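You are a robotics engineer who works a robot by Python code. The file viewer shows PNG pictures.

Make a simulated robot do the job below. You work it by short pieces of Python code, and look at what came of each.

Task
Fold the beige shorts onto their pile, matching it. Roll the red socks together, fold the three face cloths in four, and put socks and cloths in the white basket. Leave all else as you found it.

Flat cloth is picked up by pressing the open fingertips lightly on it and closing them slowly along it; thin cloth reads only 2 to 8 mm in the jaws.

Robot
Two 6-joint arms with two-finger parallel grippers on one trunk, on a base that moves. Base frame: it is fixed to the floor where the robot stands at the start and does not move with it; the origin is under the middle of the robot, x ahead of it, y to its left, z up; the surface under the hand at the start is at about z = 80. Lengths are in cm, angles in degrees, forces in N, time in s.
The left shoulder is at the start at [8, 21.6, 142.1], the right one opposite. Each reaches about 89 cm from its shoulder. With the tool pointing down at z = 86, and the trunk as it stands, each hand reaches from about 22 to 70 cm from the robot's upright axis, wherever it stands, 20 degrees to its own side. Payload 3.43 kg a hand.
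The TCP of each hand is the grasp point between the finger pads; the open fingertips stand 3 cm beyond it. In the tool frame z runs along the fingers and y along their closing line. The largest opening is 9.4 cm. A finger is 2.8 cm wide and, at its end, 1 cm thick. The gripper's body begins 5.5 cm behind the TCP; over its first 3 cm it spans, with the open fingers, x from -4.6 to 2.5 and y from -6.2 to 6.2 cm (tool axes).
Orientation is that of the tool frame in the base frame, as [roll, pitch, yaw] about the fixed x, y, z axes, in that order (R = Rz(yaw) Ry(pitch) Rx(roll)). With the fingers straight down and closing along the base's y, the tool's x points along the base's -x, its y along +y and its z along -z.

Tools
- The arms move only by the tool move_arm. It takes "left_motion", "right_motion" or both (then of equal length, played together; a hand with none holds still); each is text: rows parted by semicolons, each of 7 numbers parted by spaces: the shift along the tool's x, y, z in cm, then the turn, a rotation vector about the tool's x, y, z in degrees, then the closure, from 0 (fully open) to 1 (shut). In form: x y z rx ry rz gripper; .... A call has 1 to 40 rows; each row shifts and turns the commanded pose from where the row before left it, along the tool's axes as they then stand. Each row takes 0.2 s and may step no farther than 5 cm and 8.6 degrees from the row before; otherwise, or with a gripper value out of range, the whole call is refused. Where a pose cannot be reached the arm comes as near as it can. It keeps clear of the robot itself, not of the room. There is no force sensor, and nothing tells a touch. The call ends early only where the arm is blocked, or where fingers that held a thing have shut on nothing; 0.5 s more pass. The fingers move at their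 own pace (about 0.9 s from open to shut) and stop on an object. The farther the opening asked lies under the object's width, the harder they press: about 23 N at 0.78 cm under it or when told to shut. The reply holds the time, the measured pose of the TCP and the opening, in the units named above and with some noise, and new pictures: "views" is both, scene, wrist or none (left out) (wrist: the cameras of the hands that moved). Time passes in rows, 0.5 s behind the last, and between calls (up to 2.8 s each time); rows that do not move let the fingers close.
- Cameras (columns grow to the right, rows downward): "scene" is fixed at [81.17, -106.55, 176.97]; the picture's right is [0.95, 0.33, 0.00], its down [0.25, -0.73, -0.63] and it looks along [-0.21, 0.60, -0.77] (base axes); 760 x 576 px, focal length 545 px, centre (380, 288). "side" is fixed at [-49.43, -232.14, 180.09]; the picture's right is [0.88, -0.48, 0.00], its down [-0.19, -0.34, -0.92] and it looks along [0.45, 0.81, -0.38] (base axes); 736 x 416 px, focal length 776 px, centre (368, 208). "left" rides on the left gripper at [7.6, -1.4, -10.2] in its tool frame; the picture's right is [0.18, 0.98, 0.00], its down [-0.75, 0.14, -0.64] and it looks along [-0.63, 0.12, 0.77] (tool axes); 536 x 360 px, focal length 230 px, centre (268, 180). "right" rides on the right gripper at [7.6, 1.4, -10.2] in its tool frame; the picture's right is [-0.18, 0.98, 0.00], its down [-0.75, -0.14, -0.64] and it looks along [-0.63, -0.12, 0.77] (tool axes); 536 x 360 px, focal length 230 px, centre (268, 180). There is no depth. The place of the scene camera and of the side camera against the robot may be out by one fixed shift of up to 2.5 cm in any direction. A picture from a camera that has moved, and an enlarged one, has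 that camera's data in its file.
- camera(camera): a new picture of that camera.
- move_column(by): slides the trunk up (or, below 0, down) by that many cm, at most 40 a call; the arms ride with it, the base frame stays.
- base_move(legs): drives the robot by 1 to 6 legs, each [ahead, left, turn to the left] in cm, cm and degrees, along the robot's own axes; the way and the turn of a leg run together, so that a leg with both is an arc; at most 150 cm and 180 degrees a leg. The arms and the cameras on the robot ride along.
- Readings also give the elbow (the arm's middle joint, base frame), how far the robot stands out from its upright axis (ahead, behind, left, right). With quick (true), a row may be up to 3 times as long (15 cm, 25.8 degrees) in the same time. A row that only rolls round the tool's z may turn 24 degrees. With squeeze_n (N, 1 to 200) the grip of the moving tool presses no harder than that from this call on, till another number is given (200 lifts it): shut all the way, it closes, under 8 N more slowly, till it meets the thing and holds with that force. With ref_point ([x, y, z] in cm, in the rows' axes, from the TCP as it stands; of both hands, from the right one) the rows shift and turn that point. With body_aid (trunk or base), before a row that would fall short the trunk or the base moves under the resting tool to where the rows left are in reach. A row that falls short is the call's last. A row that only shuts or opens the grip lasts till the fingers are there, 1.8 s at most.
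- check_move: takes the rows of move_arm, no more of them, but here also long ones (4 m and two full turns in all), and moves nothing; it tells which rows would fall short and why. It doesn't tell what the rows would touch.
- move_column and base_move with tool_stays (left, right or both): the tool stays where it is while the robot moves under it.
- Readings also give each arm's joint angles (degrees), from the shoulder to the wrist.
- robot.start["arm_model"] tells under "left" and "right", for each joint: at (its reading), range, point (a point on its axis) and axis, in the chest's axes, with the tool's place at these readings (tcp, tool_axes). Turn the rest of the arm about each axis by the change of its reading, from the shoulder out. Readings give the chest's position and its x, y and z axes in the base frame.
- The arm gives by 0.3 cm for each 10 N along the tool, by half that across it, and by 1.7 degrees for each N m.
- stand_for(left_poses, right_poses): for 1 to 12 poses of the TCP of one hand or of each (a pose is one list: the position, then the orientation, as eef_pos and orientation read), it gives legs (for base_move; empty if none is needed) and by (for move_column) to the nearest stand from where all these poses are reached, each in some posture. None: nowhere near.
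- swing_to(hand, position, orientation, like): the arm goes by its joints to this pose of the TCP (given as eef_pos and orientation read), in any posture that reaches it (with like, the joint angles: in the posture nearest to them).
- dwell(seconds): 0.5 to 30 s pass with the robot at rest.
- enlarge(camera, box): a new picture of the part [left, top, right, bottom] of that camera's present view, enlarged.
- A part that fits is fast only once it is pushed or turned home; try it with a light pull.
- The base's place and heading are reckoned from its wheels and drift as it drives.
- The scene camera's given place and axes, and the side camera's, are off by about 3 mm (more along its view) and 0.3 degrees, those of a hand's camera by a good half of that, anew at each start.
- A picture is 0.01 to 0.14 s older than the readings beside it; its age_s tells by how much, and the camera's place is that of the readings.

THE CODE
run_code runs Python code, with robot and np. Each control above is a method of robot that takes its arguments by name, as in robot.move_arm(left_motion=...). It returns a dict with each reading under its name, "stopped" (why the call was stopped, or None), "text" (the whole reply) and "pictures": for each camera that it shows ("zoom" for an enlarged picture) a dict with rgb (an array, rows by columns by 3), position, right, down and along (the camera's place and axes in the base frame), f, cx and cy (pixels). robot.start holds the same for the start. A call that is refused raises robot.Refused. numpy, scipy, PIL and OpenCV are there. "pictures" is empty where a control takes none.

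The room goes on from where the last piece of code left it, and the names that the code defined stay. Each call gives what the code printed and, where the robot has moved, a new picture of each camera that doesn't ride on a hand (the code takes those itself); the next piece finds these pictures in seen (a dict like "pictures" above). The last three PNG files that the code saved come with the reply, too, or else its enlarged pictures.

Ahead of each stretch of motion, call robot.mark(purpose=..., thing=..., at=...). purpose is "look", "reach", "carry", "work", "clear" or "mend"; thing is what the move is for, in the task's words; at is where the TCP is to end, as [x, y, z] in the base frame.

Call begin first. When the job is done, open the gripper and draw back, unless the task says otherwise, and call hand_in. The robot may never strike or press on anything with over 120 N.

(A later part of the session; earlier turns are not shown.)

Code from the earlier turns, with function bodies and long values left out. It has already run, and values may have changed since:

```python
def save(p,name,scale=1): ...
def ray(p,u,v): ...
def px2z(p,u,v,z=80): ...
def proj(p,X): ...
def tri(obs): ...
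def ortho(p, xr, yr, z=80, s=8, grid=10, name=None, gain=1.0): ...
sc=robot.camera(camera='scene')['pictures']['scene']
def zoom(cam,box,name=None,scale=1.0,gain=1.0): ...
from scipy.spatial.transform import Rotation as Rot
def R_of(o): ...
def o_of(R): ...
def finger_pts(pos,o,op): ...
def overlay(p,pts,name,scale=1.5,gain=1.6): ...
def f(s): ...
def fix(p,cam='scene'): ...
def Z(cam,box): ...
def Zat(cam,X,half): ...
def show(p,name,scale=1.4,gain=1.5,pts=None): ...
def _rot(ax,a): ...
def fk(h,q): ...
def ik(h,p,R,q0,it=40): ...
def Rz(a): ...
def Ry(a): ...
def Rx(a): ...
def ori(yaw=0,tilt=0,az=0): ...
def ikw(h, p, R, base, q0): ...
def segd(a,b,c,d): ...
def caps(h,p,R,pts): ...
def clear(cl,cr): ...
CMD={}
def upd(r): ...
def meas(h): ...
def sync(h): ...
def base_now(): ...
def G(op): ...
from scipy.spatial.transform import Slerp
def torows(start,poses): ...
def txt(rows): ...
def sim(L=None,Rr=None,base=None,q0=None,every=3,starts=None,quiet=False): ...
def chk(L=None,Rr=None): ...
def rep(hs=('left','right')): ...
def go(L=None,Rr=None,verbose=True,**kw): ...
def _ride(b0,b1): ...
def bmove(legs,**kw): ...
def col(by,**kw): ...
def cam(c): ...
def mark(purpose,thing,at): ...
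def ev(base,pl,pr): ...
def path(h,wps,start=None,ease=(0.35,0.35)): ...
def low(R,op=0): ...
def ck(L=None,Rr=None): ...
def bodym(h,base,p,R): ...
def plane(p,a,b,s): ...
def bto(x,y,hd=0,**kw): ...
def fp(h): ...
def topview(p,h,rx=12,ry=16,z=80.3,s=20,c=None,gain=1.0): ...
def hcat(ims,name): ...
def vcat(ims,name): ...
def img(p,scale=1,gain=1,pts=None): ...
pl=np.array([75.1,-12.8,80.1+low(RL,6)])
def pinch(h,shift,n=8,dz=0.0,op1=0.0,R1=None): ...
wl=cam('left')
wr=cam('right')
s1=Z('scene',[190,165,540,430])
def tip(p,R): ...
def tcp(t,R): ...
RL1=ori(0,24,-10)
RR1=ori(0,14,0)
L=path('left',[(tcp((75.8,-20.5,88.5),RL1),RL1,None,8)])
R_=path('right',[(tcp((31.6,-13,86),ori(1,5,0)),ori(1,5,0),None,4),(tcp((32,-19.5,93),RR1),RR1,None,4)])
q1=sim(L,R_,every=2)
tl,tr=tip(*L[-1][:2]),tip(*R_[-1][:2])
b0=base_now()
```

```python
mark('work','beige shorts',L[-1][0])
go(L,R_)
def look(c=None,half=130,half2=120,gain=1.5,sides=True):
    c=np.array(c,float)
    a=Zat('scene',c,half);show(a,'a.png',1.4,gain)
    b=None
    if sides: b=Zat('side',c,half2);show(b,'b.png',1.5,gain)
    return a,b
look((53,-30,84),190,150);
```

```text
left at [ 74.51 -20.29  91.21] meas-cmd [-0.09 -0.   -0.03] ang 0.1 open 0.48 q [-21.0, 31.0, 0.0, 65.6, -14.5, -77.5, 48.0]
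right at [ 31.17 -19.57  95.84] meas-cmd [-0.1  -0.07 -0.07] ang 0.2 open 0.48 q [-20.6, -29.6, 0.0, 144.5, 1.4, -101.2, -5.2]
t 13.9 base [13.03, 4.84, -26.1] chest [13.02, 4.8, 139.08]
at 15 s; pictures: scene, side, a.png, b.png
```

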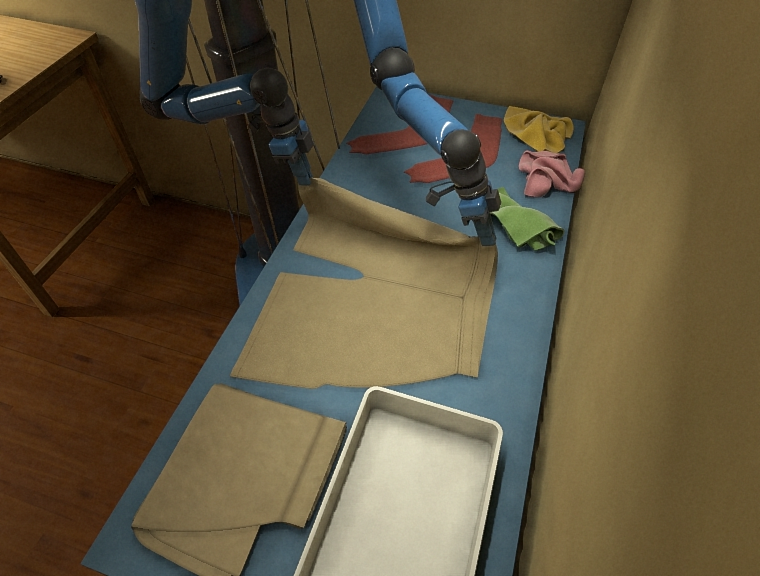

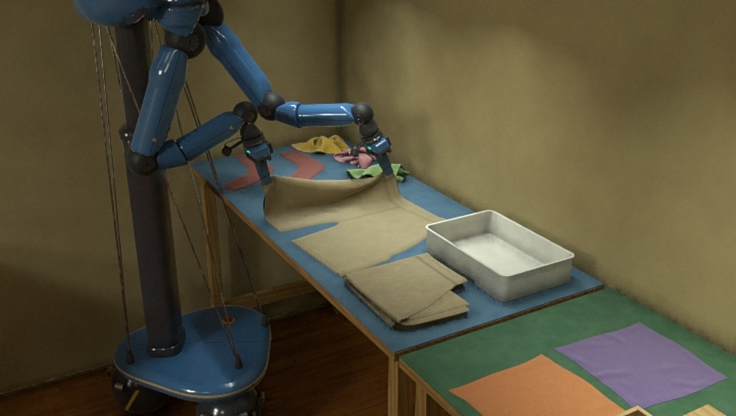

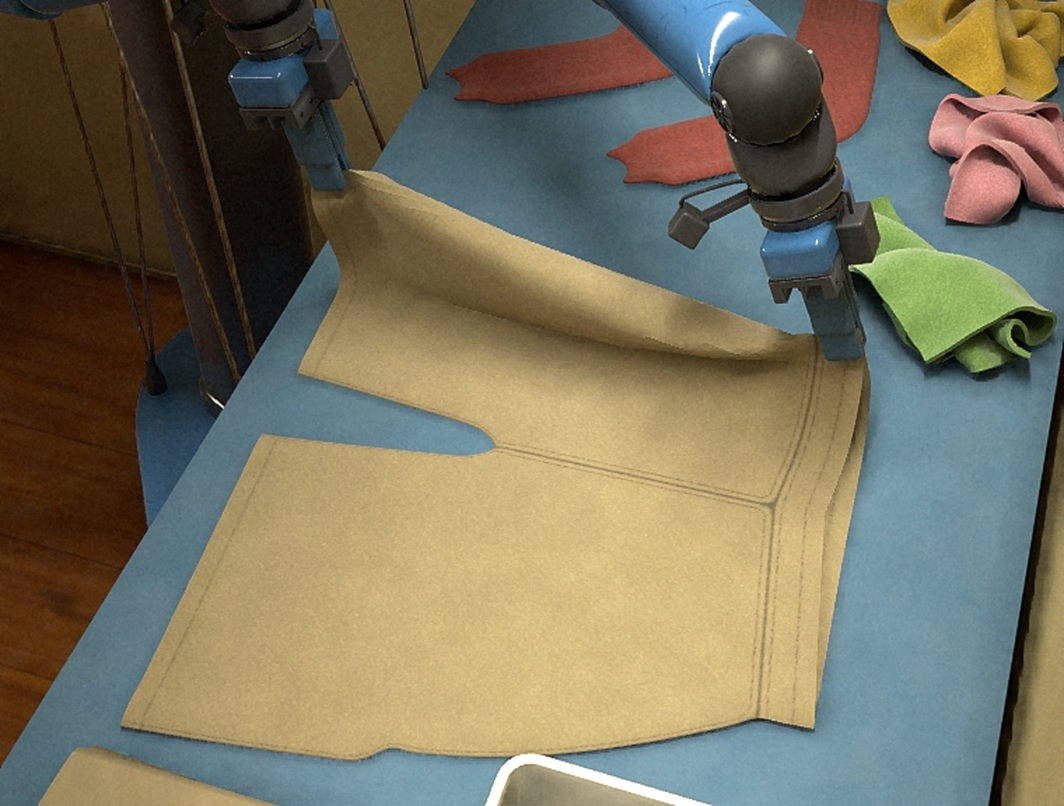

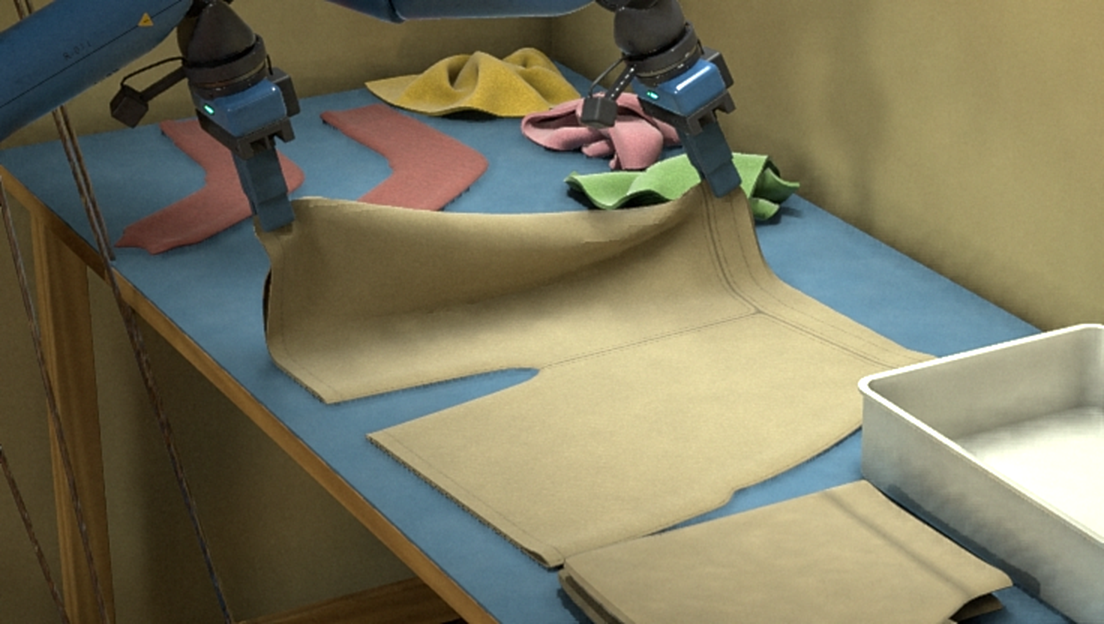

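```python
mark('work','beige shorts',[76,-40,91])
bto(9.6,-34.0,-9.1)
print(tip(*meas('left')),tip(*meas('right')))
a,b=look((53,-42,84),190,150);
ortho(a,(22,88),(-75,-5),80.3,12,5,'o1.png',1.4);
```

```text
left at [ 75.44 -41.26  91.12] meas-cmd [0. 0. 0.] ang 0.0 open 0.48 q [-21.0, 31.0, 0.0, 65.6, -14.6, -77.3, 48.0]
right at [ 33.83 -53.23  95.83] meas-cmd [0. 0. 0.] ang 0.0 open 0.46 q [-21.0, -29.8, 0.0, 144.6, 1.2, -100.7, -4.8]
t 17.8 base [9.34, -35.2, -9.1] chest [9.32, -35.37, 139.08]
[ 76.65602546 -41.1123797   88.38148027] [ 34.53007511 -53.02010693  92.92038839]
at 18 s; pictures: scene, side, a.png, b.png, o1.png
```

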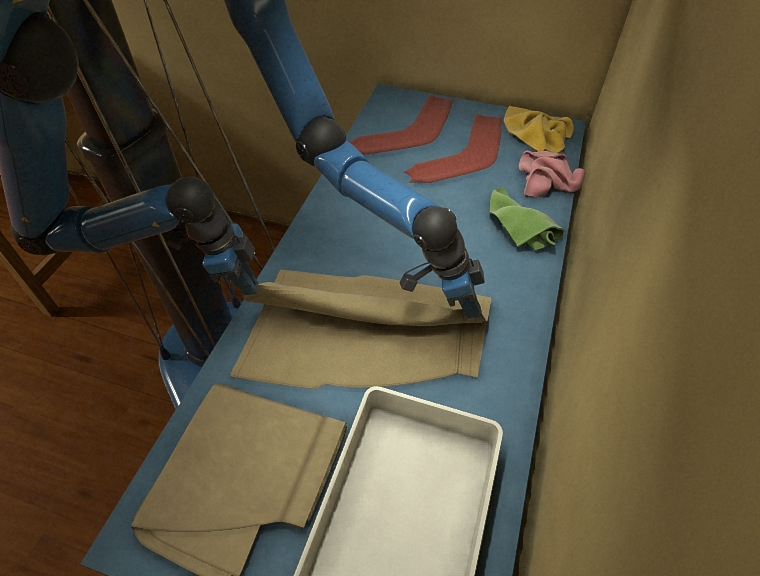

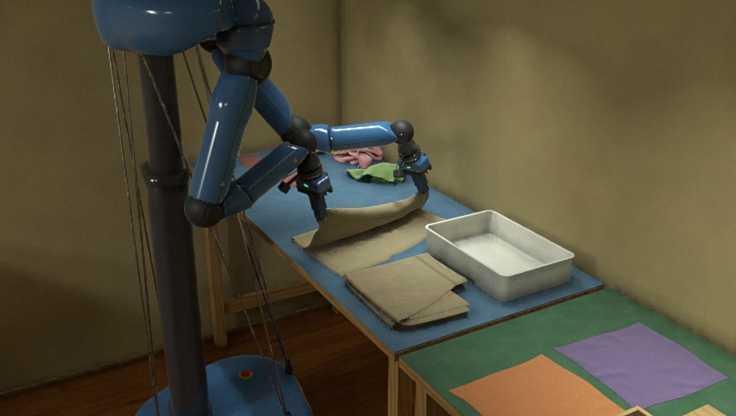

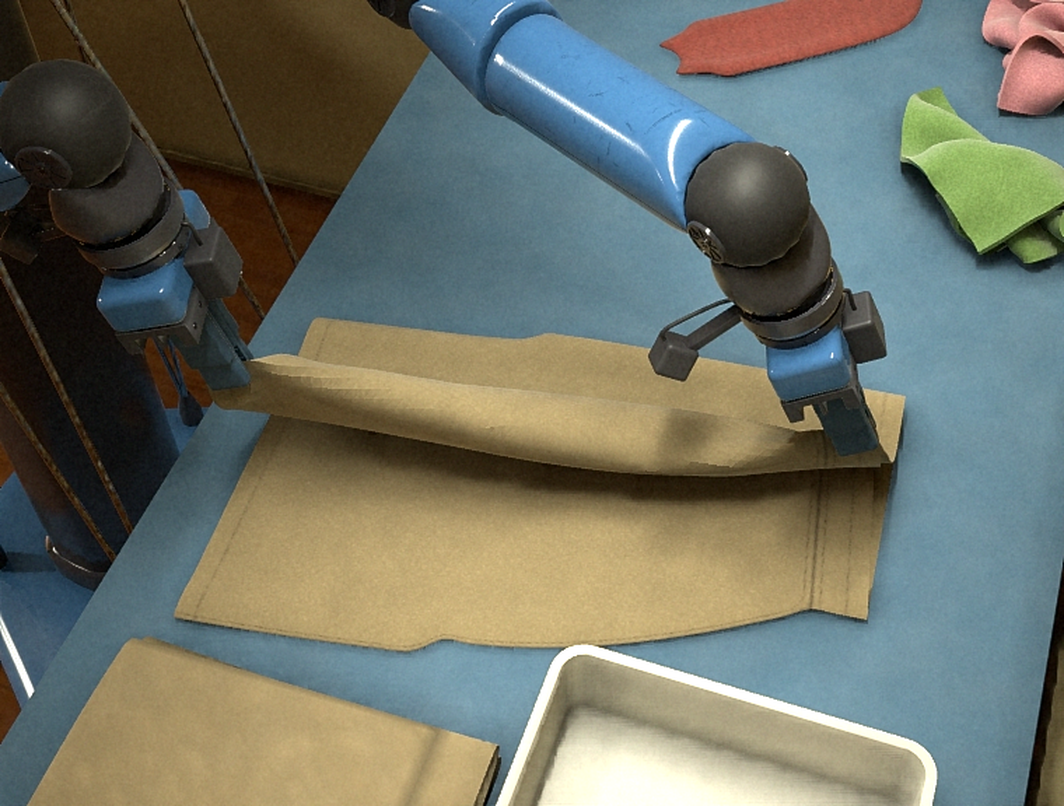

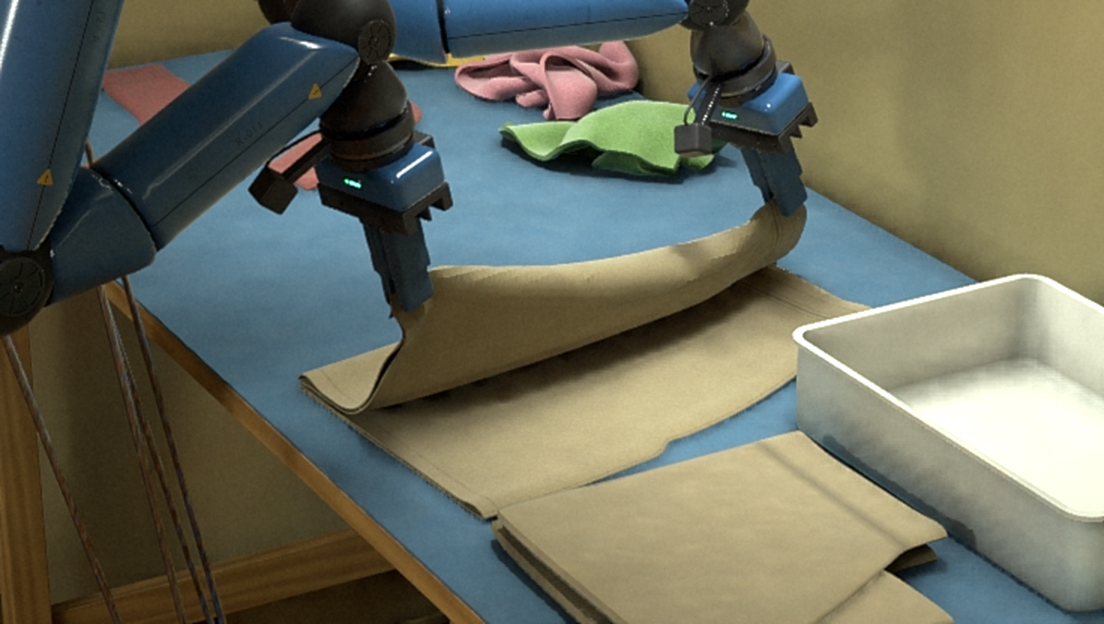

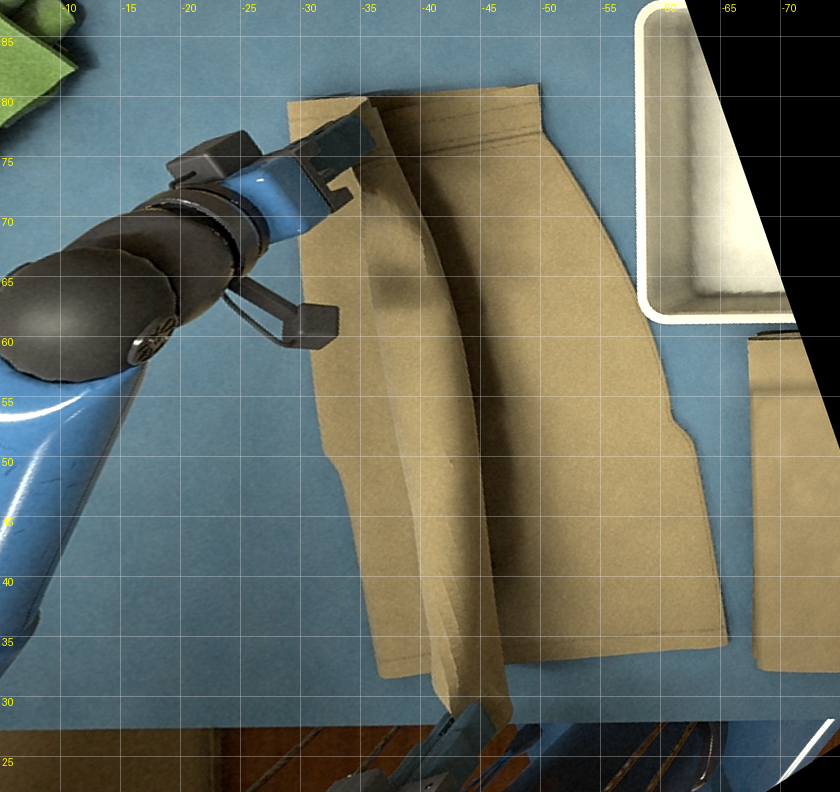

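```python
b=base_now()
for dz in(-4,-6):
  for (ll,lt,rl,rt) in[(15,30,30,10),(22,35,35,15),(28,38,40,20)]:
    b1=(b[0],b[1],b[2],b[3]+dz)
    st={h:(CMD[h][0]+[0,0,dz],CMD[h][1],1) for h in CMD}
    RL2=Rz(9)@Rx(ll)@ori(0,lt,0);RR2=Rz(9)@Rx(rl)@ori(0,rt,0)
    L3=path('left',[(tcp((78.2,-45.5,81.8),RL2),RL2,None,8)],st['left']);R3=path('right',[(tcp((35.5,-61,81.8),RR2),RR2,None,8)],st['right'])
    print(dz,ll,lt,rl,rt);sim(L3,R3,b1,None,every=7,starts=st)
```

```text
-4 15 30 30 10
 0 |l p[76, -42, 87] q[-22, 32, 63, -17, -77, 48] ez106 dq2 |r p[34, -54, 91] q[-14, -30, 143, 6, -101, -9] ez102 dq7 clr17
 7 |l p[77, -46, 84] q[-29, 57, 8, -37, -59, 61] ez119 dq19 ERR0.3 |r p[35, -63, 84] q[29, -17, 118, 30, -114, -35] ez99 dq4 clr25
left rows 8 max step 1.0 cm 2.7 deg; right rows 8 max step 2.0 cm 3.9 deg; worst ik 0.32, min clearance 17.2
-4 22 35 35 15
 0 |l p[76, -42, 87] q[-22, 32, 63, -18, -77, 48] ez106 dq3 |r p[34, -54, 91] q[-13, -30, 143, 7, -100, -9] ez102 dq8 clr17
 6 |l p[77, -46, 84] q[-31, 60, 2, -44, -57, 68] ez120 dq26 ERR3.7 |r p[35, -62, 85] q[31, -20, 120, 33, -111, -37] ez100 dq5 clr24
 7 |l p[77, -47, 84] q[-32, 59, 2, -46, -60, 66] ez119 dq3 ERR2.0 |r p[35, -63, 84] q[35, -18, 116, 36, -113, -38] ez99 dq4 clr24
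left rows 8 max step 1.0 cm 3.7 deg; right rows 8 max step 2.0 cm 4.5 deg; worst ik 3.68, min clearance 17.2
-4 28 38 40 20
 0 |l p[76, -42, 87] q[-23, 32, 63, -19, -77, 48] ez106 dq4 |r p[34, -54, 91] q[-12, -31, 144, 8, -99, -10] ez102 dq9 clr17
 5 |l p[76, -46, 84] q[-31, 57, 6, -45, -61, 66] ez118 dq27 ERR0.4 |r p[35, -61, 85] q[32, -23, 123, 35, -108, -38] ez100 dq6 clr24
 6 |l p[76, -46, 84] q[-32, 56, 6, -47, -63, 65] ez118 dq3 ERR1.9 |r p[35, -62, 85] q[37, -20, 118, 38, -111, -39] ez100 dq5 clr23
 7 |l p[77, -47, 84] q[-33, 56, 6, -50, -65, 64] ez118 dq3 ERR3.0 |r p[35, -63, 84] q[40, -18, 113, 42, -113, -40] ez99 dq5 clr23
left rows 8 max step 1.1 cm 4.5 deg; right rows 8 max step 2.0 cm 5.2 deg; worst ik 3.04, min clearance 17.2
-6 15 30 30 10
 0 |l p[76, -42, 85] q[-22, 32, 63, -17, -77, 48] ez104 dq2 |r p[34, -54, 89] q[-14, -30, 144, 6, -101, -9] ez100 dq7 clr17
 7 |l p[77, -46, 84] q[-29, 48, 29, -34, -70, 53] ez112 dq6 |r p[35, -63, 84] q[29, -17, 122, 31, -115, -33] ez97 dq3 ERR1.2 clr24
left rows 8 max step 0.9 cm 2.7 deg; right rows 8 max step 1.8 cm 3.9 deg; worst ik 1.23, min clearance 17.2
-6 22 35 35 15
 0 |l p[76, -42, 85] q[-22, 32, 63, -18, -77, 48] ez104 dq3 |r p[34, -54, 89] q[-13, -30, 144, 7, -100, -9] ez100 dq8 clr17
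 7 |l p[77, -47, 84] q[-32, 57, 8, -45, -64, 63] ez117 dq17 ERR0.5 |r p[35, -63, 84] q[35, -17, 119, 37, -115, -35] ez97 dq4 ERR0.8 clr24
left rows 8 max step 0.9 cm 3.7 deg; right rows 8 max step 1.8 cm 4.5 deg; worst ik 0.84, min clearance 17.1
-6 28 38 40 20
 0 |l p[76, -42, 85] q[-23, 32, 63, -19, -77, 48] ez104 dq4 |r p[34, -54, 89] q[-12, -30, 144, 8, -99, -10] ez100 dq9 clr17
 6 |l p[76, -46, 84] q[-32, 53, 15, -45, -67, 60] ez114 dq12 ERR0.9 |r p[35, -62, 84] q[37, -20, 121, 39, -114, -37] ez98 dq5 clr23
 7 |l p[77, -47, 84] q[-33, 50, 22, -47, -72, 57] ez113 dq7 ERR2.1 |r p[35, -63, 84] q[40, -18, 117, 43, -115, -37] ez97 dq4 ERR0.7 clr23
left rows 8 max step 1.0 cm 4.5 deg; right rows 8 max step 1.9 cm 5.2 deg; worst ik 2.09, min clearance 17.2
at 18 s; pictures: none, as the robot has not moved
```

```python
mark('work','beige shorts',[77,-46,84])
col(-5.5)
RL2=Rz(9)@Rx(18)@ori(0,35,0);RR2=Rz(9)@Rx(33)@ori(0,20,0)
L3=path('left',[(tcp((78.2,-45.3,81.9),RL2),RL2,None,8)]);R3=path('right',[(tcp((35.5,-61,81.9),RR2),RR2,None,8)])
sim(L3,R3,every=7);t=ck(L3,R3);print(t)
if 'every row' in t:
    go(L3,R3)
    a,b=look((53,-48,82),190,130);
    ortho(a,(22,88),(-75,-15),80.8,12,5,'o1.png',1.4);
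```

```text
left at [ 75.44 -41.17  85.73] meas-cmd [0. 0. 0.] ang 0.0 open 0.48 q [-21.0, 31.0, 0.0, 65.7, -14.5, -77.4, 47.9]
right at [ 33.83 -53.13  90.42] meas-cmd [0. 0. 0.] ang 0.0 open 0.46 q [-21.0, -29.7, 0.0, 144.7, 1.1, -100.8, -4.8]
t 19.1 base [9.34, -35.18, -9.1] chest [9.27, -35.23, 133.56]
 0 |l p[76, -42, 86] q[-22, 32, 64, -17, -77, 48] ez105 dq3 |r p[34, -54, 90] q[-13, -30, 144, 7, -99, -9] ez100 dq8 clr17
 7 |l p[77, -46, 84] q[-31, 48, 26, -41, -67, 57] ez112 dq8 |r p[35, -63, 84] q[37, -21, 121, 38, -111, -38] ez98 dq3 clr24
left rows 8 max step 0.9 cm 3.3 deg; right rows 8 max step 1.9 cm 4.4 deg; worst ik 0.01, min clearance 17.2
right hand would fall short: row 5, 6, 7, 8 (row 5: the arm would meet the robot's body; short by 1.0 cm and 2.0 degrees; no clear posture reaches the last pose from here; it does with the base -7.1 cm ahead and 7.1 to the left; it does with the tool turned by
at 19 s; pictures: scene, side
```

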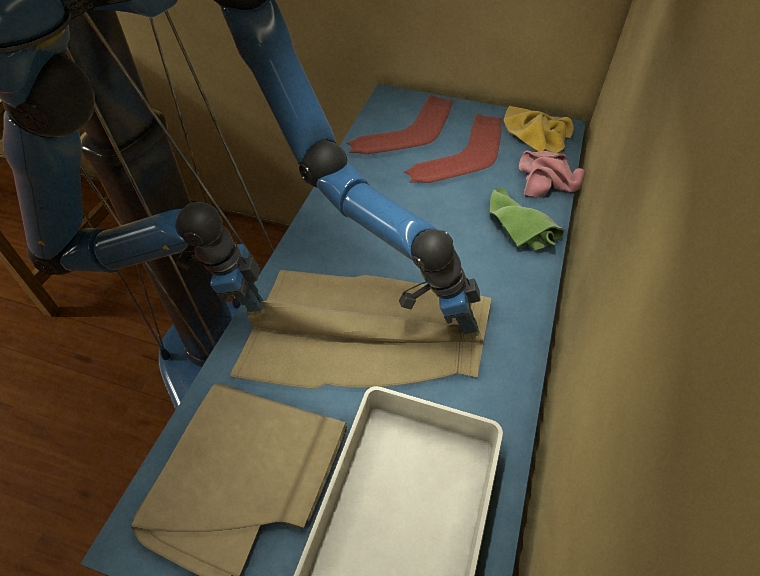

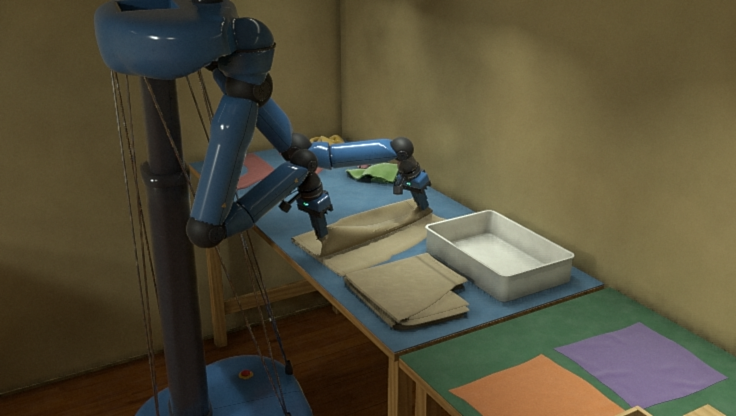

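```python
for rl,rt in[(25,10),(22,8),(20,12),(15,8),(15,4),(10,4),(28,12)]:
    RR2=Rz(9)@Rx(rl)@ori(0,rt,0)
    R3=path('right',[(tcp((35.5,-61,81.9),RR2),RR2,None,8)])
    print(rl,rt,ck(L3,R3)[:150]);sim(None,R3,every=9)
```

```text
25 10 every row is in reach
 0 |r p[34, -54, 90] q[-15, -29, 144, 6, -101, -8] ez100 dq6 clr17
 7 |r p[35, -62, 85] q[26, -19, 124, 27, -113, -33] ez98 dq3 clr27
right rows 8 max step 1.8 cm 3.3 deg; worst ik 0.00, min clearance 17.4
22 8 every row is in reach
 0 |r p[34, -54, 90] q[-15, -29, 144, 5, -101, -8] ez100 dq6 clr17
 7 |r p[35, -62, 85] q[23, -19, 125, 24, -113, -31] ez98 dq3 clr27
right rows 8 max step 1.8 cm 3.0 deg; worst ik 0.00, min clearance 17.4
20 12 every row is in reach
 0 |r p[34, -54, 90] q[-16, -30, 144, 5, -101, -8] ez100 dq5 clr17
 7 |r p[35, -62, 85] q[24, -22, 127, 24, -108, -33] ez99 dq3 clr27
right rows 8 max step 1.7 cm 2.7 deg; worst ik 0.00, min clearance 17.4
15 8 every row is in reach
 0 |r p[34, -54, 90] q[-17, -29, 144, 4, -101, -7] ez100 dq4 clr17
 7 |r p[35, -62, 85] q[17, -21, 129, 18, -109, -29] ez98 dq2 clr26
right rows 8 max step 1.7 cm 2.2 deg; worst ik 0.00, min clearance 17.3
15 4 every row is in reach
 0 |r p[34, -54, 90] q[-17, -29, 144, 4, -102, -7] ez100 dq4 clr17
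 7 |r p[35, -62, 85] q[15, -19, 127, 16, -112, -27] ez98 dq2 clr26
right rows 8 max step 1.7 cm 2.4 deg; worst ik 0.00, min clearance 17.2
10 4 every row is in reach
 0 |r p[34, -54, 90] q[-17, -29, 144, 3, -102, -7] ez100 dq4 clr17
 7 |r p[35, -62, 85] q[11, -20, 129, 11, -110, -25] ez98 dq2 clr25
right rows 8 max step 1.7 cm 2.0 deg; worst ik 0.00, min clearance 17.1
28 12 right hand would fall short: row 7, 8 (row 7: the arm would meet the robot's body; short by 0.4 cm and 1.0 degrees; the last pose is in reach with the
 0 |r p[34, -54, 90] q[-14, -30, 144, 6, -101, -9] ez100 dq7 clr17
 7 |r p[35, -62, 84] q[29, -19, 123, 30, -114, -34] ez98 dq3 clr27
right rows 8 max step 1.8 cm 3.6 deg; worst ik 0.00, min clearance 17.5
at 19 s; pictures: scene, side
```

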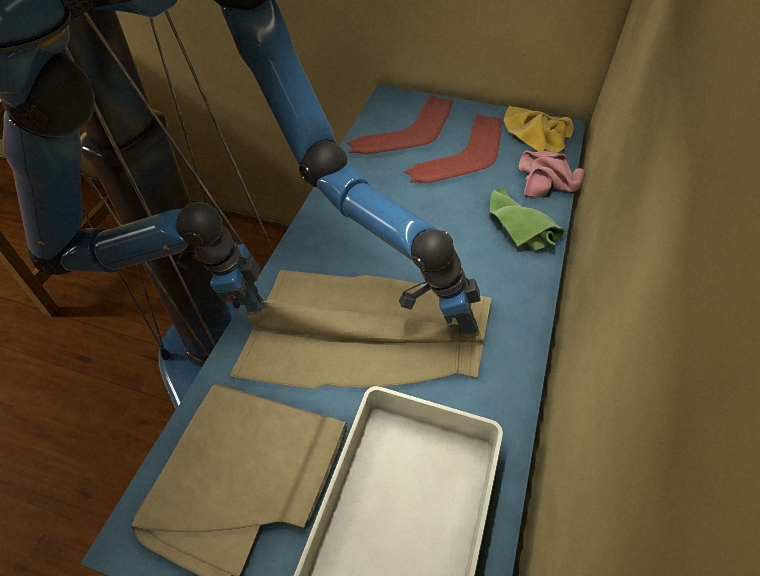

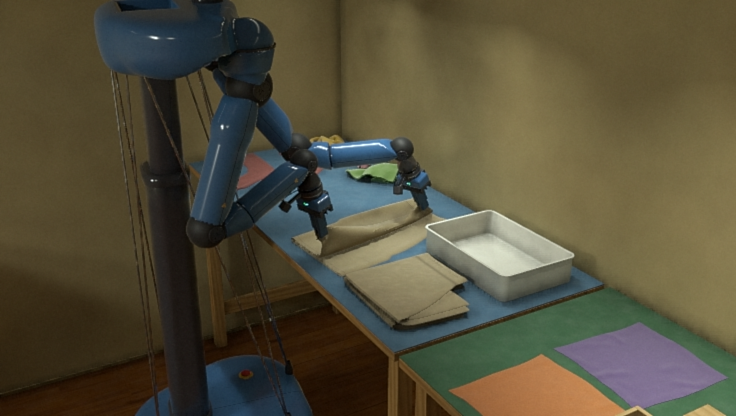

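```python
RR2=Rz(9)@Rx(24)@ori(0,9,0)
R3=path('right',[(tcp((35.5,-61,81.9),RR2),RR2,None,8)])
t=ck(L3,R3);print(t)
if 'every row' in t:
    go(L3,R3)
    a,b=look((53,-48,82),190,130);
    ortho(a,(22,88),(-75,-15),80.8,12,5,'o1.png',1.4);
```

```text
every row is in reach
left at [ 76.51 -46.4   84.19] meas-cmd [-0.11 -0.08 -0.05] ang 0.2 open 0.46 q [-31.2, 48.5, 0.0, 25.8, -40.4, -67.4, 57.5]
right at [ 35.26 -62.28  84.54] meas-cmd [ 0.03 -0.02 -0.07] ang 0.2 open 0.46 q [24.6, -18.4, 0.0, 124.2, 25.7, -113.5, -32.0]
t 21.2 base [9.34, -35.18, -9.1] chest [9.27, -35.28, 133.56]
at 22 s; pictures: scene, side, a.png, b.png, o1.png
```

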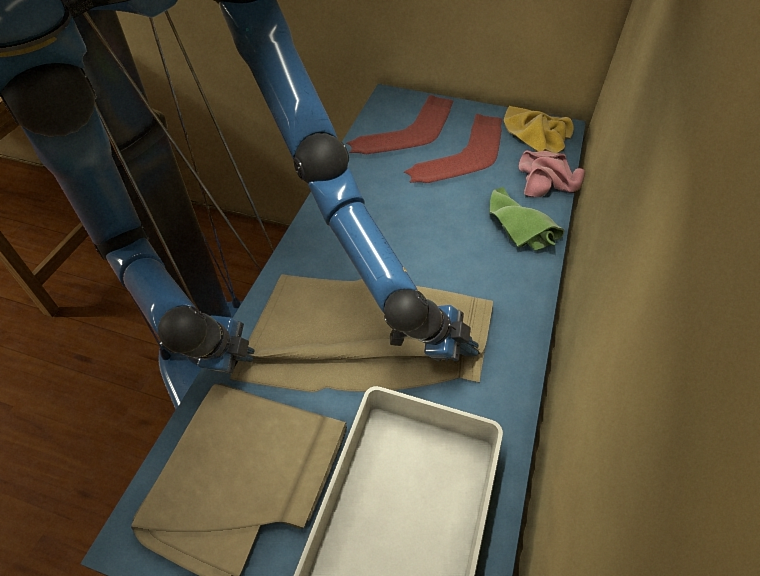

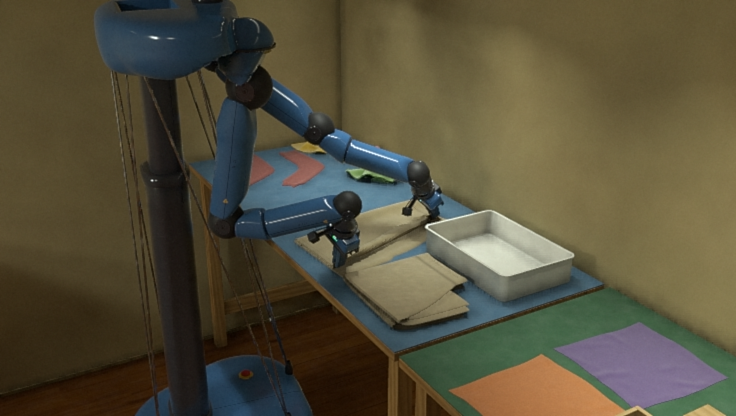

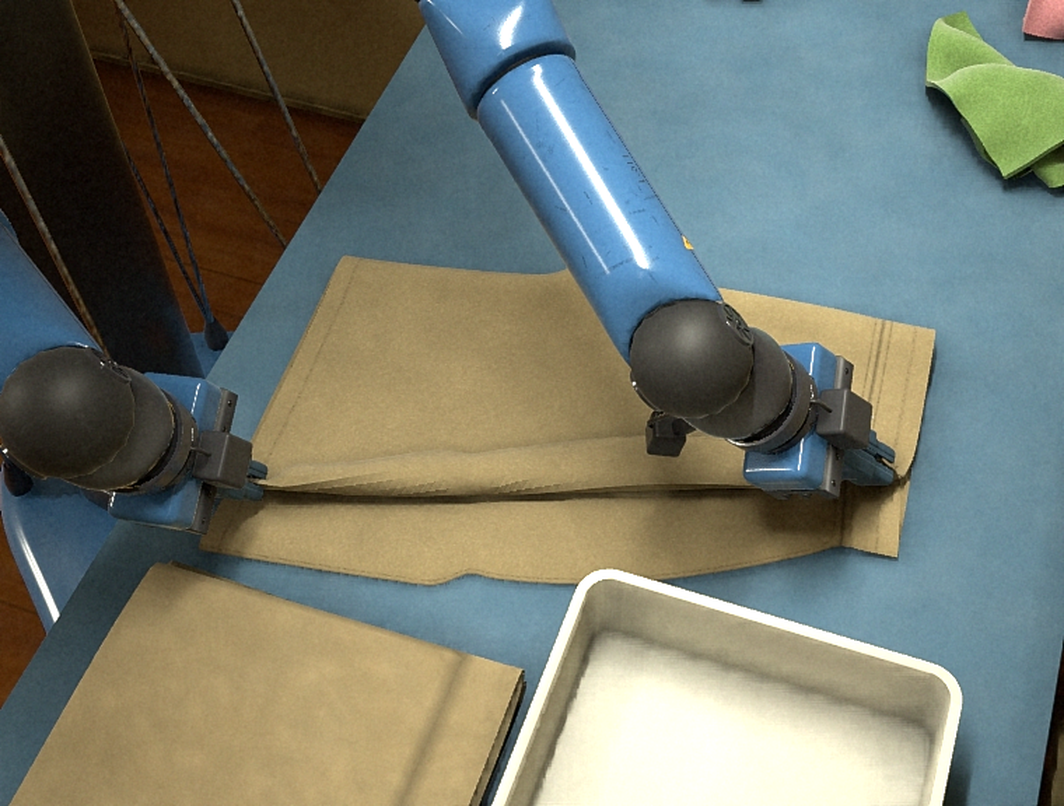

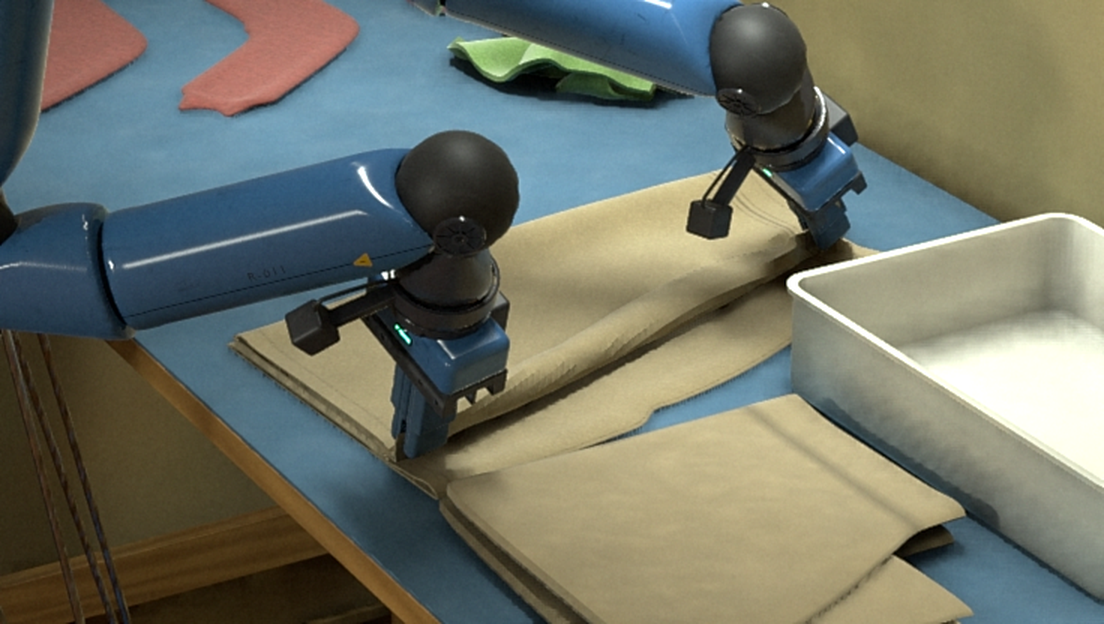

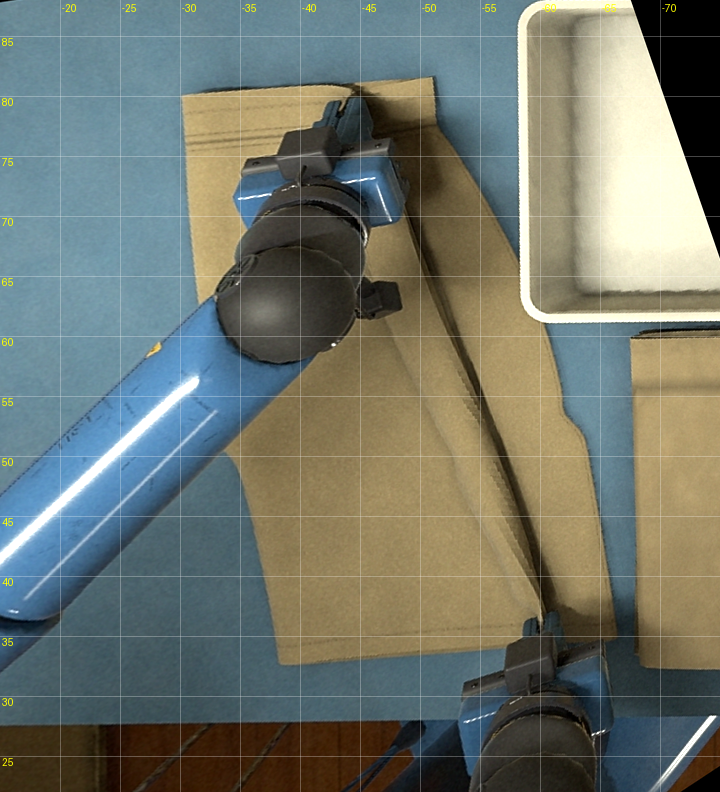

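```python
RLa=Rz(9)@Rx(10)@ori(0,35,0);RRa=Rz(9)@Rx(16)@ori(0,9,0)
RLb=Rz(9)@Rx(0)@ori(0,32,0);RRb=Rz(9)@Rx(5)@ori(0,12,0)
L=path('left',[(tcp((78.1,-46,82.3),RLa),RLa,G(4),3),(tcp((77.5,-50,83.2),RLb),RLb,G(7),4),(tcp((73,-49,88),RLb),RLb,G(8),3)])
R_=path('right',[(tcp((35.6,-61.7,82.5),RRa),RRa,G(4),3),(tcp((36,-65,84.2),RRb),RRb,G(7),4),(tcp((38,-65,88),RRb),RRb,G(8),3)])
sim(L,R_);t=ck(L,R_);print(t)
if 'every row' in t:
    mark('clear','beige shorts',L[-1][0])
    go(L,R_)
    a,b=look((53,-48,82),190,130);
    ortho(a,(22,88),(-75,-15),80.8,12,5,'o1.png',1.4);
```

```text
0 |l p[77, -46, 84] q[-31, 45, 33, -38, -68, 55] ez111 dq8 |r p[35, -62, 85] q[23, -19, 126, 24, -112, -32] ez98 dq2 clr22
 3 |l p[76, -47, 85] q[-30, 40, 44, -32, -68, 53] ez108 dq2 |r p[35, -63, 86] q[20, -21, 130, 17, -109, -31] ez98 dq2 clr22
 6 |l p[76, -50, 86] q[-30, 40, 47, -26, -67, 54] ez108 dq3 |r p[35, -65, 87] q[20, -23, 135, 12, -105, -34] ez99 dq2 clr22
 9 |l p[71, -49, 91] q[-33, 31, 72, -24, -82, 50] ez105 dq6 |r p[37, -65, 91] q[18, -17, 138, 12, -113, -30] ez98 dq2 clr18
left rows 10 max step 2.9 cm 2.7 deg; right rows 10 max step 1.8 cm 2.9 deg; worst ik 0.01, min clearance 18.4
every row is in reach
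left at [ 71.41 -49.22  90.47] meas-cmd [-0.02  0.03 -0.07] ang 0.2 open 7.97 q [-32.6, 31.1, 0.0, 71.7, -24.4, -81.8, 49.5]
right at [ 37.37 -65.33  90.86] meas-cmd [-0.05  0.02 -0.06] ang 0.3 open 7.98 q [17.9, -17.1, 0.0, 137.8, 12.0, -113.5, -30.0]
t 27.4 base [9.33, -35.18, -9.1] chest [9.28, -35.22, 133.56]
at 28 s; pictures: scene, side, a.png, b.png, o1.png
```

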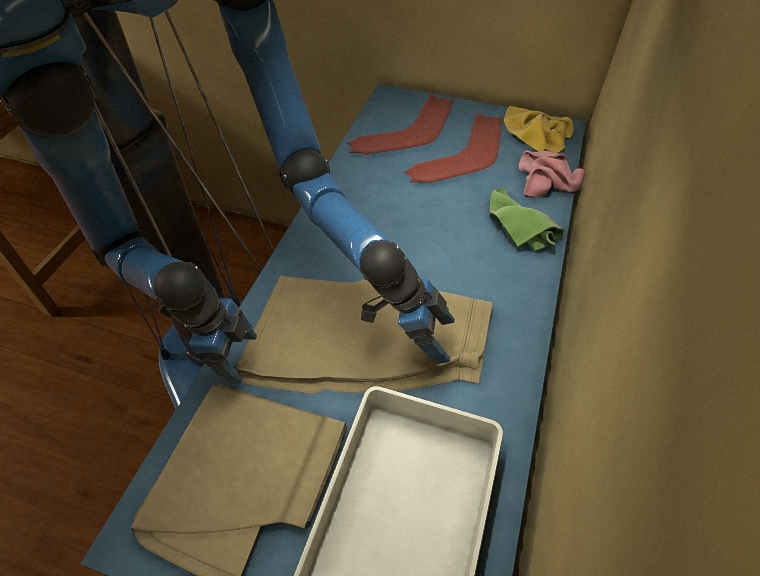

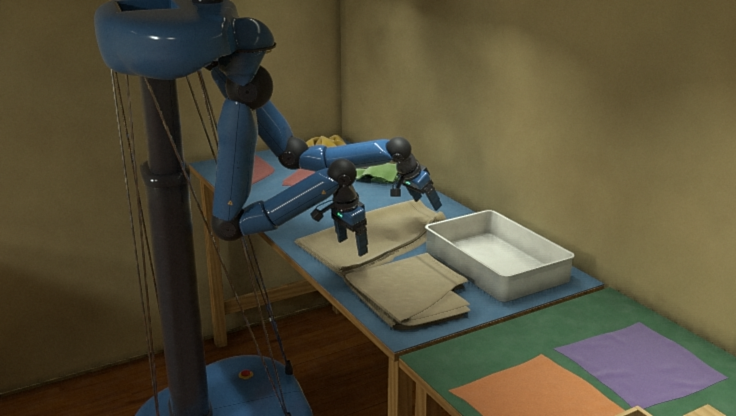

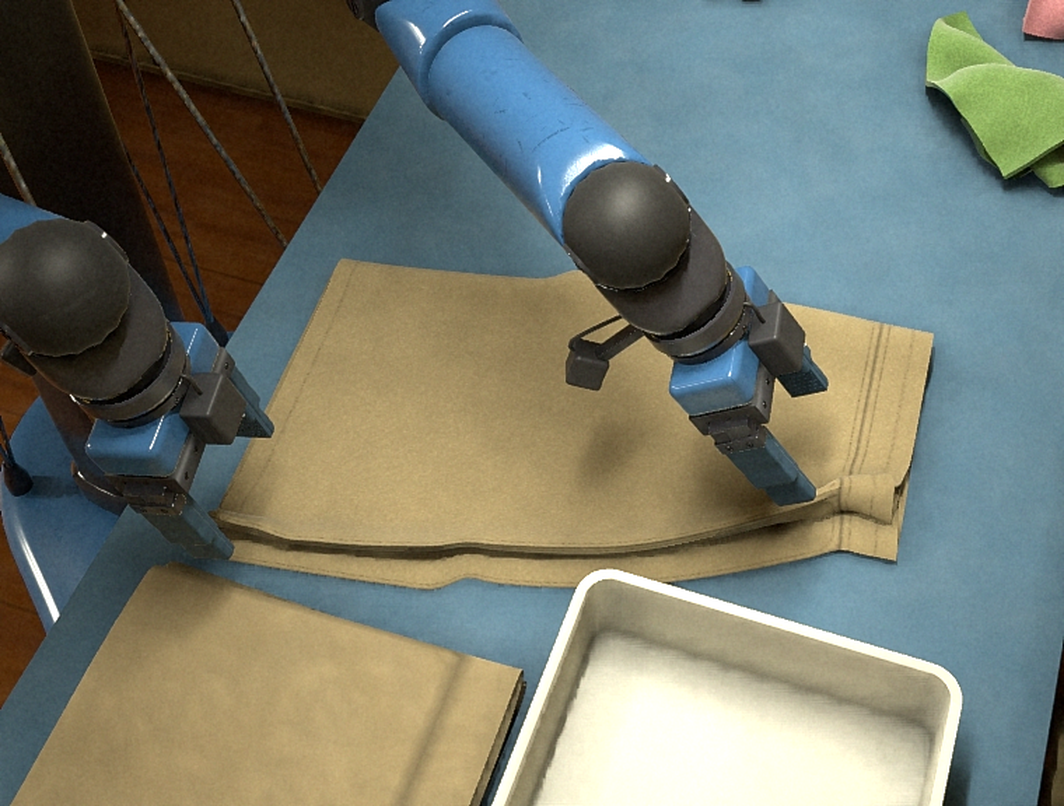

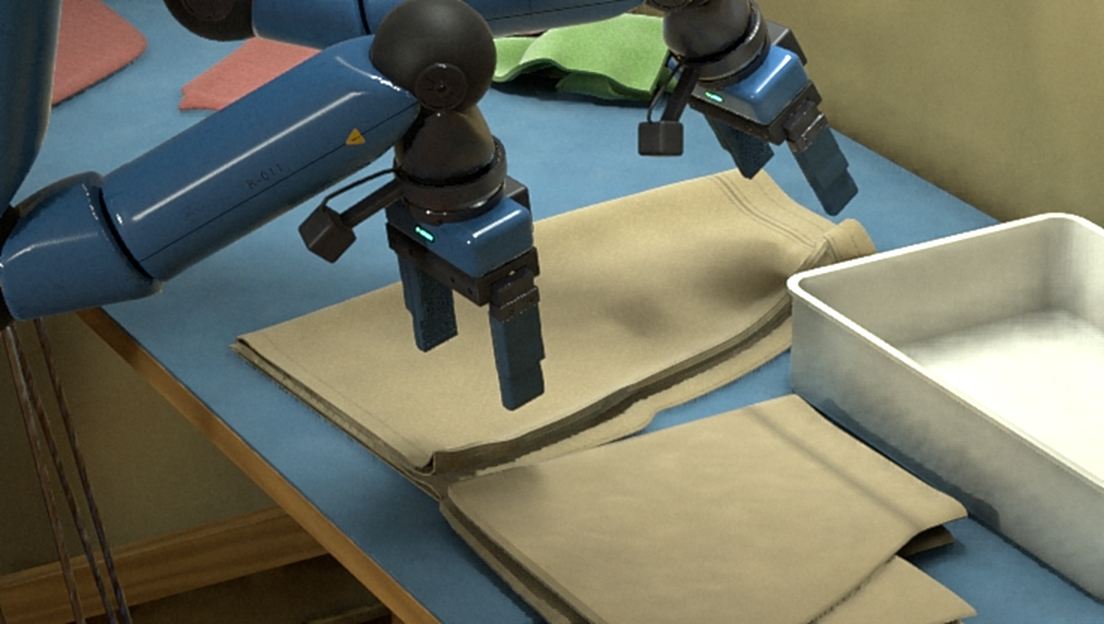

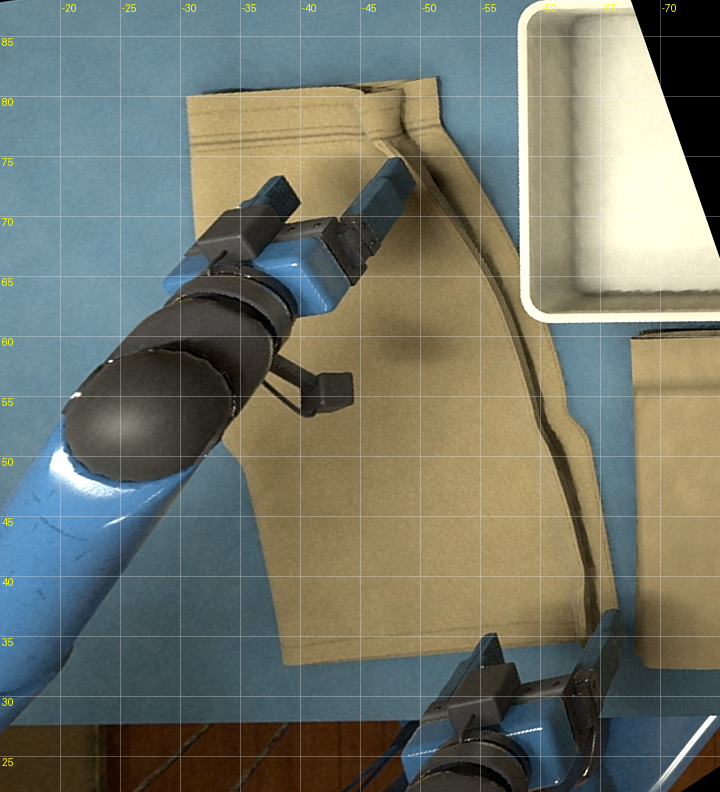

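```python
print('back table leg',px2z(fix(sc),55,312,0),px2z(fix(sc),145,203,0))
RLg=ori(-85);RRg=ori(95)
pl=np.array([53.2,-35.9,86.3]);pr=np.array([55.1,-57.0,86.3])
L=path('left',[((61,-39,90),ori(-38,15,9),G(8),8),(pl,RLg,G(8),8)])
R_=path('right',[((46,-62,90),ori(52,5,9),G(8),8),(pr,RRg,G(8),8)])
sim(L,R_);t=ck(L,R_);print(t)
```

```text
back table leg [-85.67191075 -26.75612902   0.        ] [-89.3579876   40.53874979   0.        ]
 0 |l p[71, -49, 91] q[-32, 30, 74, -22, -84, 42] ez104 dq7 |r p[38, -65, 91] q[16, -16, 137, 11, -114, -34] ez98 dq4 clr19
 3 |l p[67, -44, 90] q[-29, 23, 88, -16, -93, 20] ez102 dq7 |r p[41, -64, 91] q[9, -11, 133, 7, -115, -45] ez97 dq3 ERR0.6 clr18
 4 |l p[65, -43, 90] q[-28, 20, 92, -14, -96, 13] ez101 dq7 |r p[42, -64, 90] q[6, -9, 131, 6, -115, -48] ez97 dq4 ERR0.8 clr18
 5 |l p[64, -41, 90] q[-27, 18, 96, -13, -99, 6] ez100 dq7 |r p[44, -63, 90] q[4, -7, 129, 4, -115, -52] ez97 dq4 ERR1.0 clr17
 6 |l p[62, -40, 90] q[-26, 16, 99, -11, -102, -1] ez100 dq7 |r p[45, -63, 90] q[1, -5, 126, 3, -115, -56] ez97 dq4 ERR1.0 clr16
 7 |l p[61, -39, 90] q[-26, 15, 101, -11, -104, -7] ez99 dq6 |r p[46, -62, 90] q[-1, -3, 124, 2, -115, -60] ez97 dq4 ERR0.9 clr15
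 8 |l p[60, -38, 90] q[-25, 13, 103, -9, -106, -13] ez99 dq6 |r p[47, -61, 90] q[-2, -1, 122, 2, -115, -64] ez97 dq4 ERR0.9 clr14
 9 |l p[59, -38, 89] q[-25, 12, 104, -7, -107, -19] ez99 dq6 |r p[49, -61, 89] q[-3, 1, 119, 1, -115, -68] ez97 dq4 ERR0.6 clr13
12 |l p[55, -37, 88] q[-24, 8, 107, -3, -109, -36] ez98 dq6 |r p[53, -58, 88] q[-8, 6, 108, 1, -113, -80] ez98 dq4 clr12
15 |l p[53, -36, 86] q[-23, 7, 106, 0, -113, -53] ez98 dq6 |r p[55, -57, 86] q[-10, 11, 101, 0, -111, -94] ez99 dq5 clr11
left rows 16 max step 2.3 cm 6.2 deg; right rows 16 max step 1.7 cm 5.6 deg; worst ik 1.00, min clearance 10.8
right hand would fall short: row 6 (row 6: joint 5 at its end (1 is at the shoulder); short by 0.7 cm and 3.0 degrees; another posture of the arm reaches the last pose; with body_aid the robot looks for a place from which the rows are in reach)
at 28 s; pictures: scene, side
```

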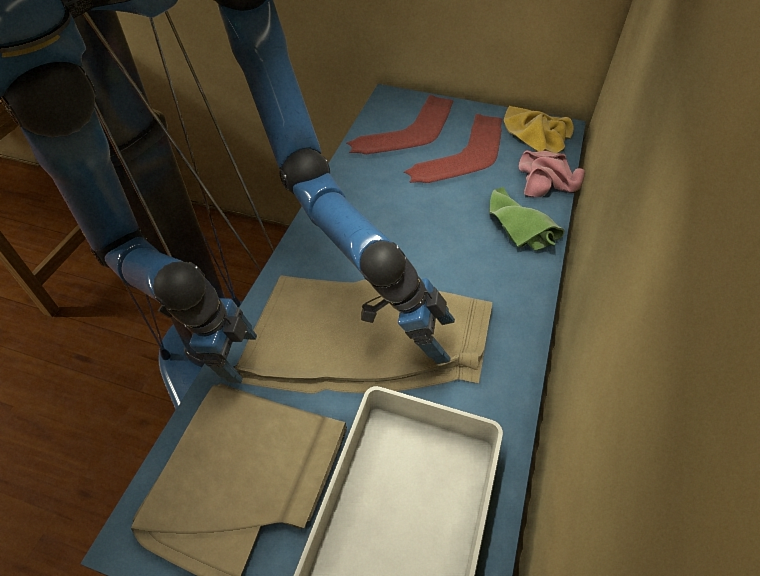

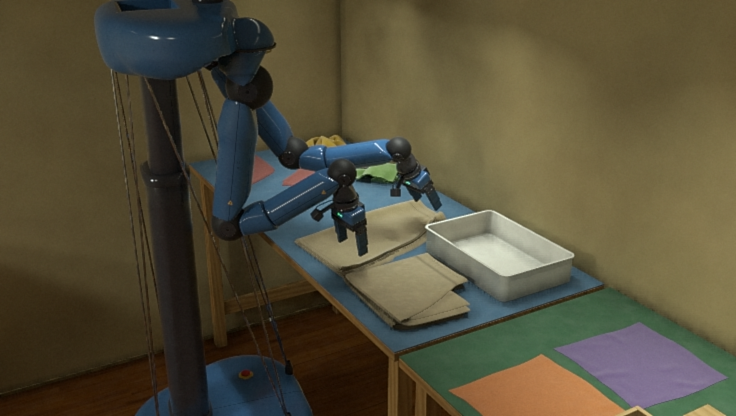

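```python
R_=path('right',[((46,-61,88.5),ori(52,9,0),G(8),8),(pr,RRg,G(8),8)])
sim(L,R_,quiet=True);t=ck(L,R_);print(t)
if 'every row' in t:
    mark('reach','beige shorts',pl)
    go(L,R_)
    wl=cam('left');wr=cam('right')
    hcat([img(wl,1.3),img(wr,1.3,1.3)],'a.png');hcat([topview(wl,'left',z=80.8),topview(wr,'right',z=80.8,gain=1.3)],'b.png')
    a=Zat('scene',(55,-48,82),170);ortho(a,(22,88),(-75,-15),80.8,12,5,'o1.png',1.4);
```

```text
left rows 16 max step 2.3 cm 6.2 deg; right rows 16 max step 1.5 cm 5.6 deg; worst ik 0.00, min clearance 10.8
every row is in reach
left at [ 53.19 -35.87  86.23] meas-cmd [-0.01  0.03 -0.07] ang 0.2 open 7.97 q [-23.2, 6.6, 0.0, 105.9, 0.2, -112.5, -52.6]
right at [ 55.09 -56.98  86.26] meas-cmd [-0.01  0.02 -0.04] ang 0.1 open 7.98 q [-10.2, 10.8, 0.0, 100.6, -0.2, -111.5, -93.9]
t 31.2 base [9.34, -35.18, -9.1] chest [9.3, -35.21, 133.56]
at 31 s; pictures: scene, side, a.png, b.png, o1.png
```

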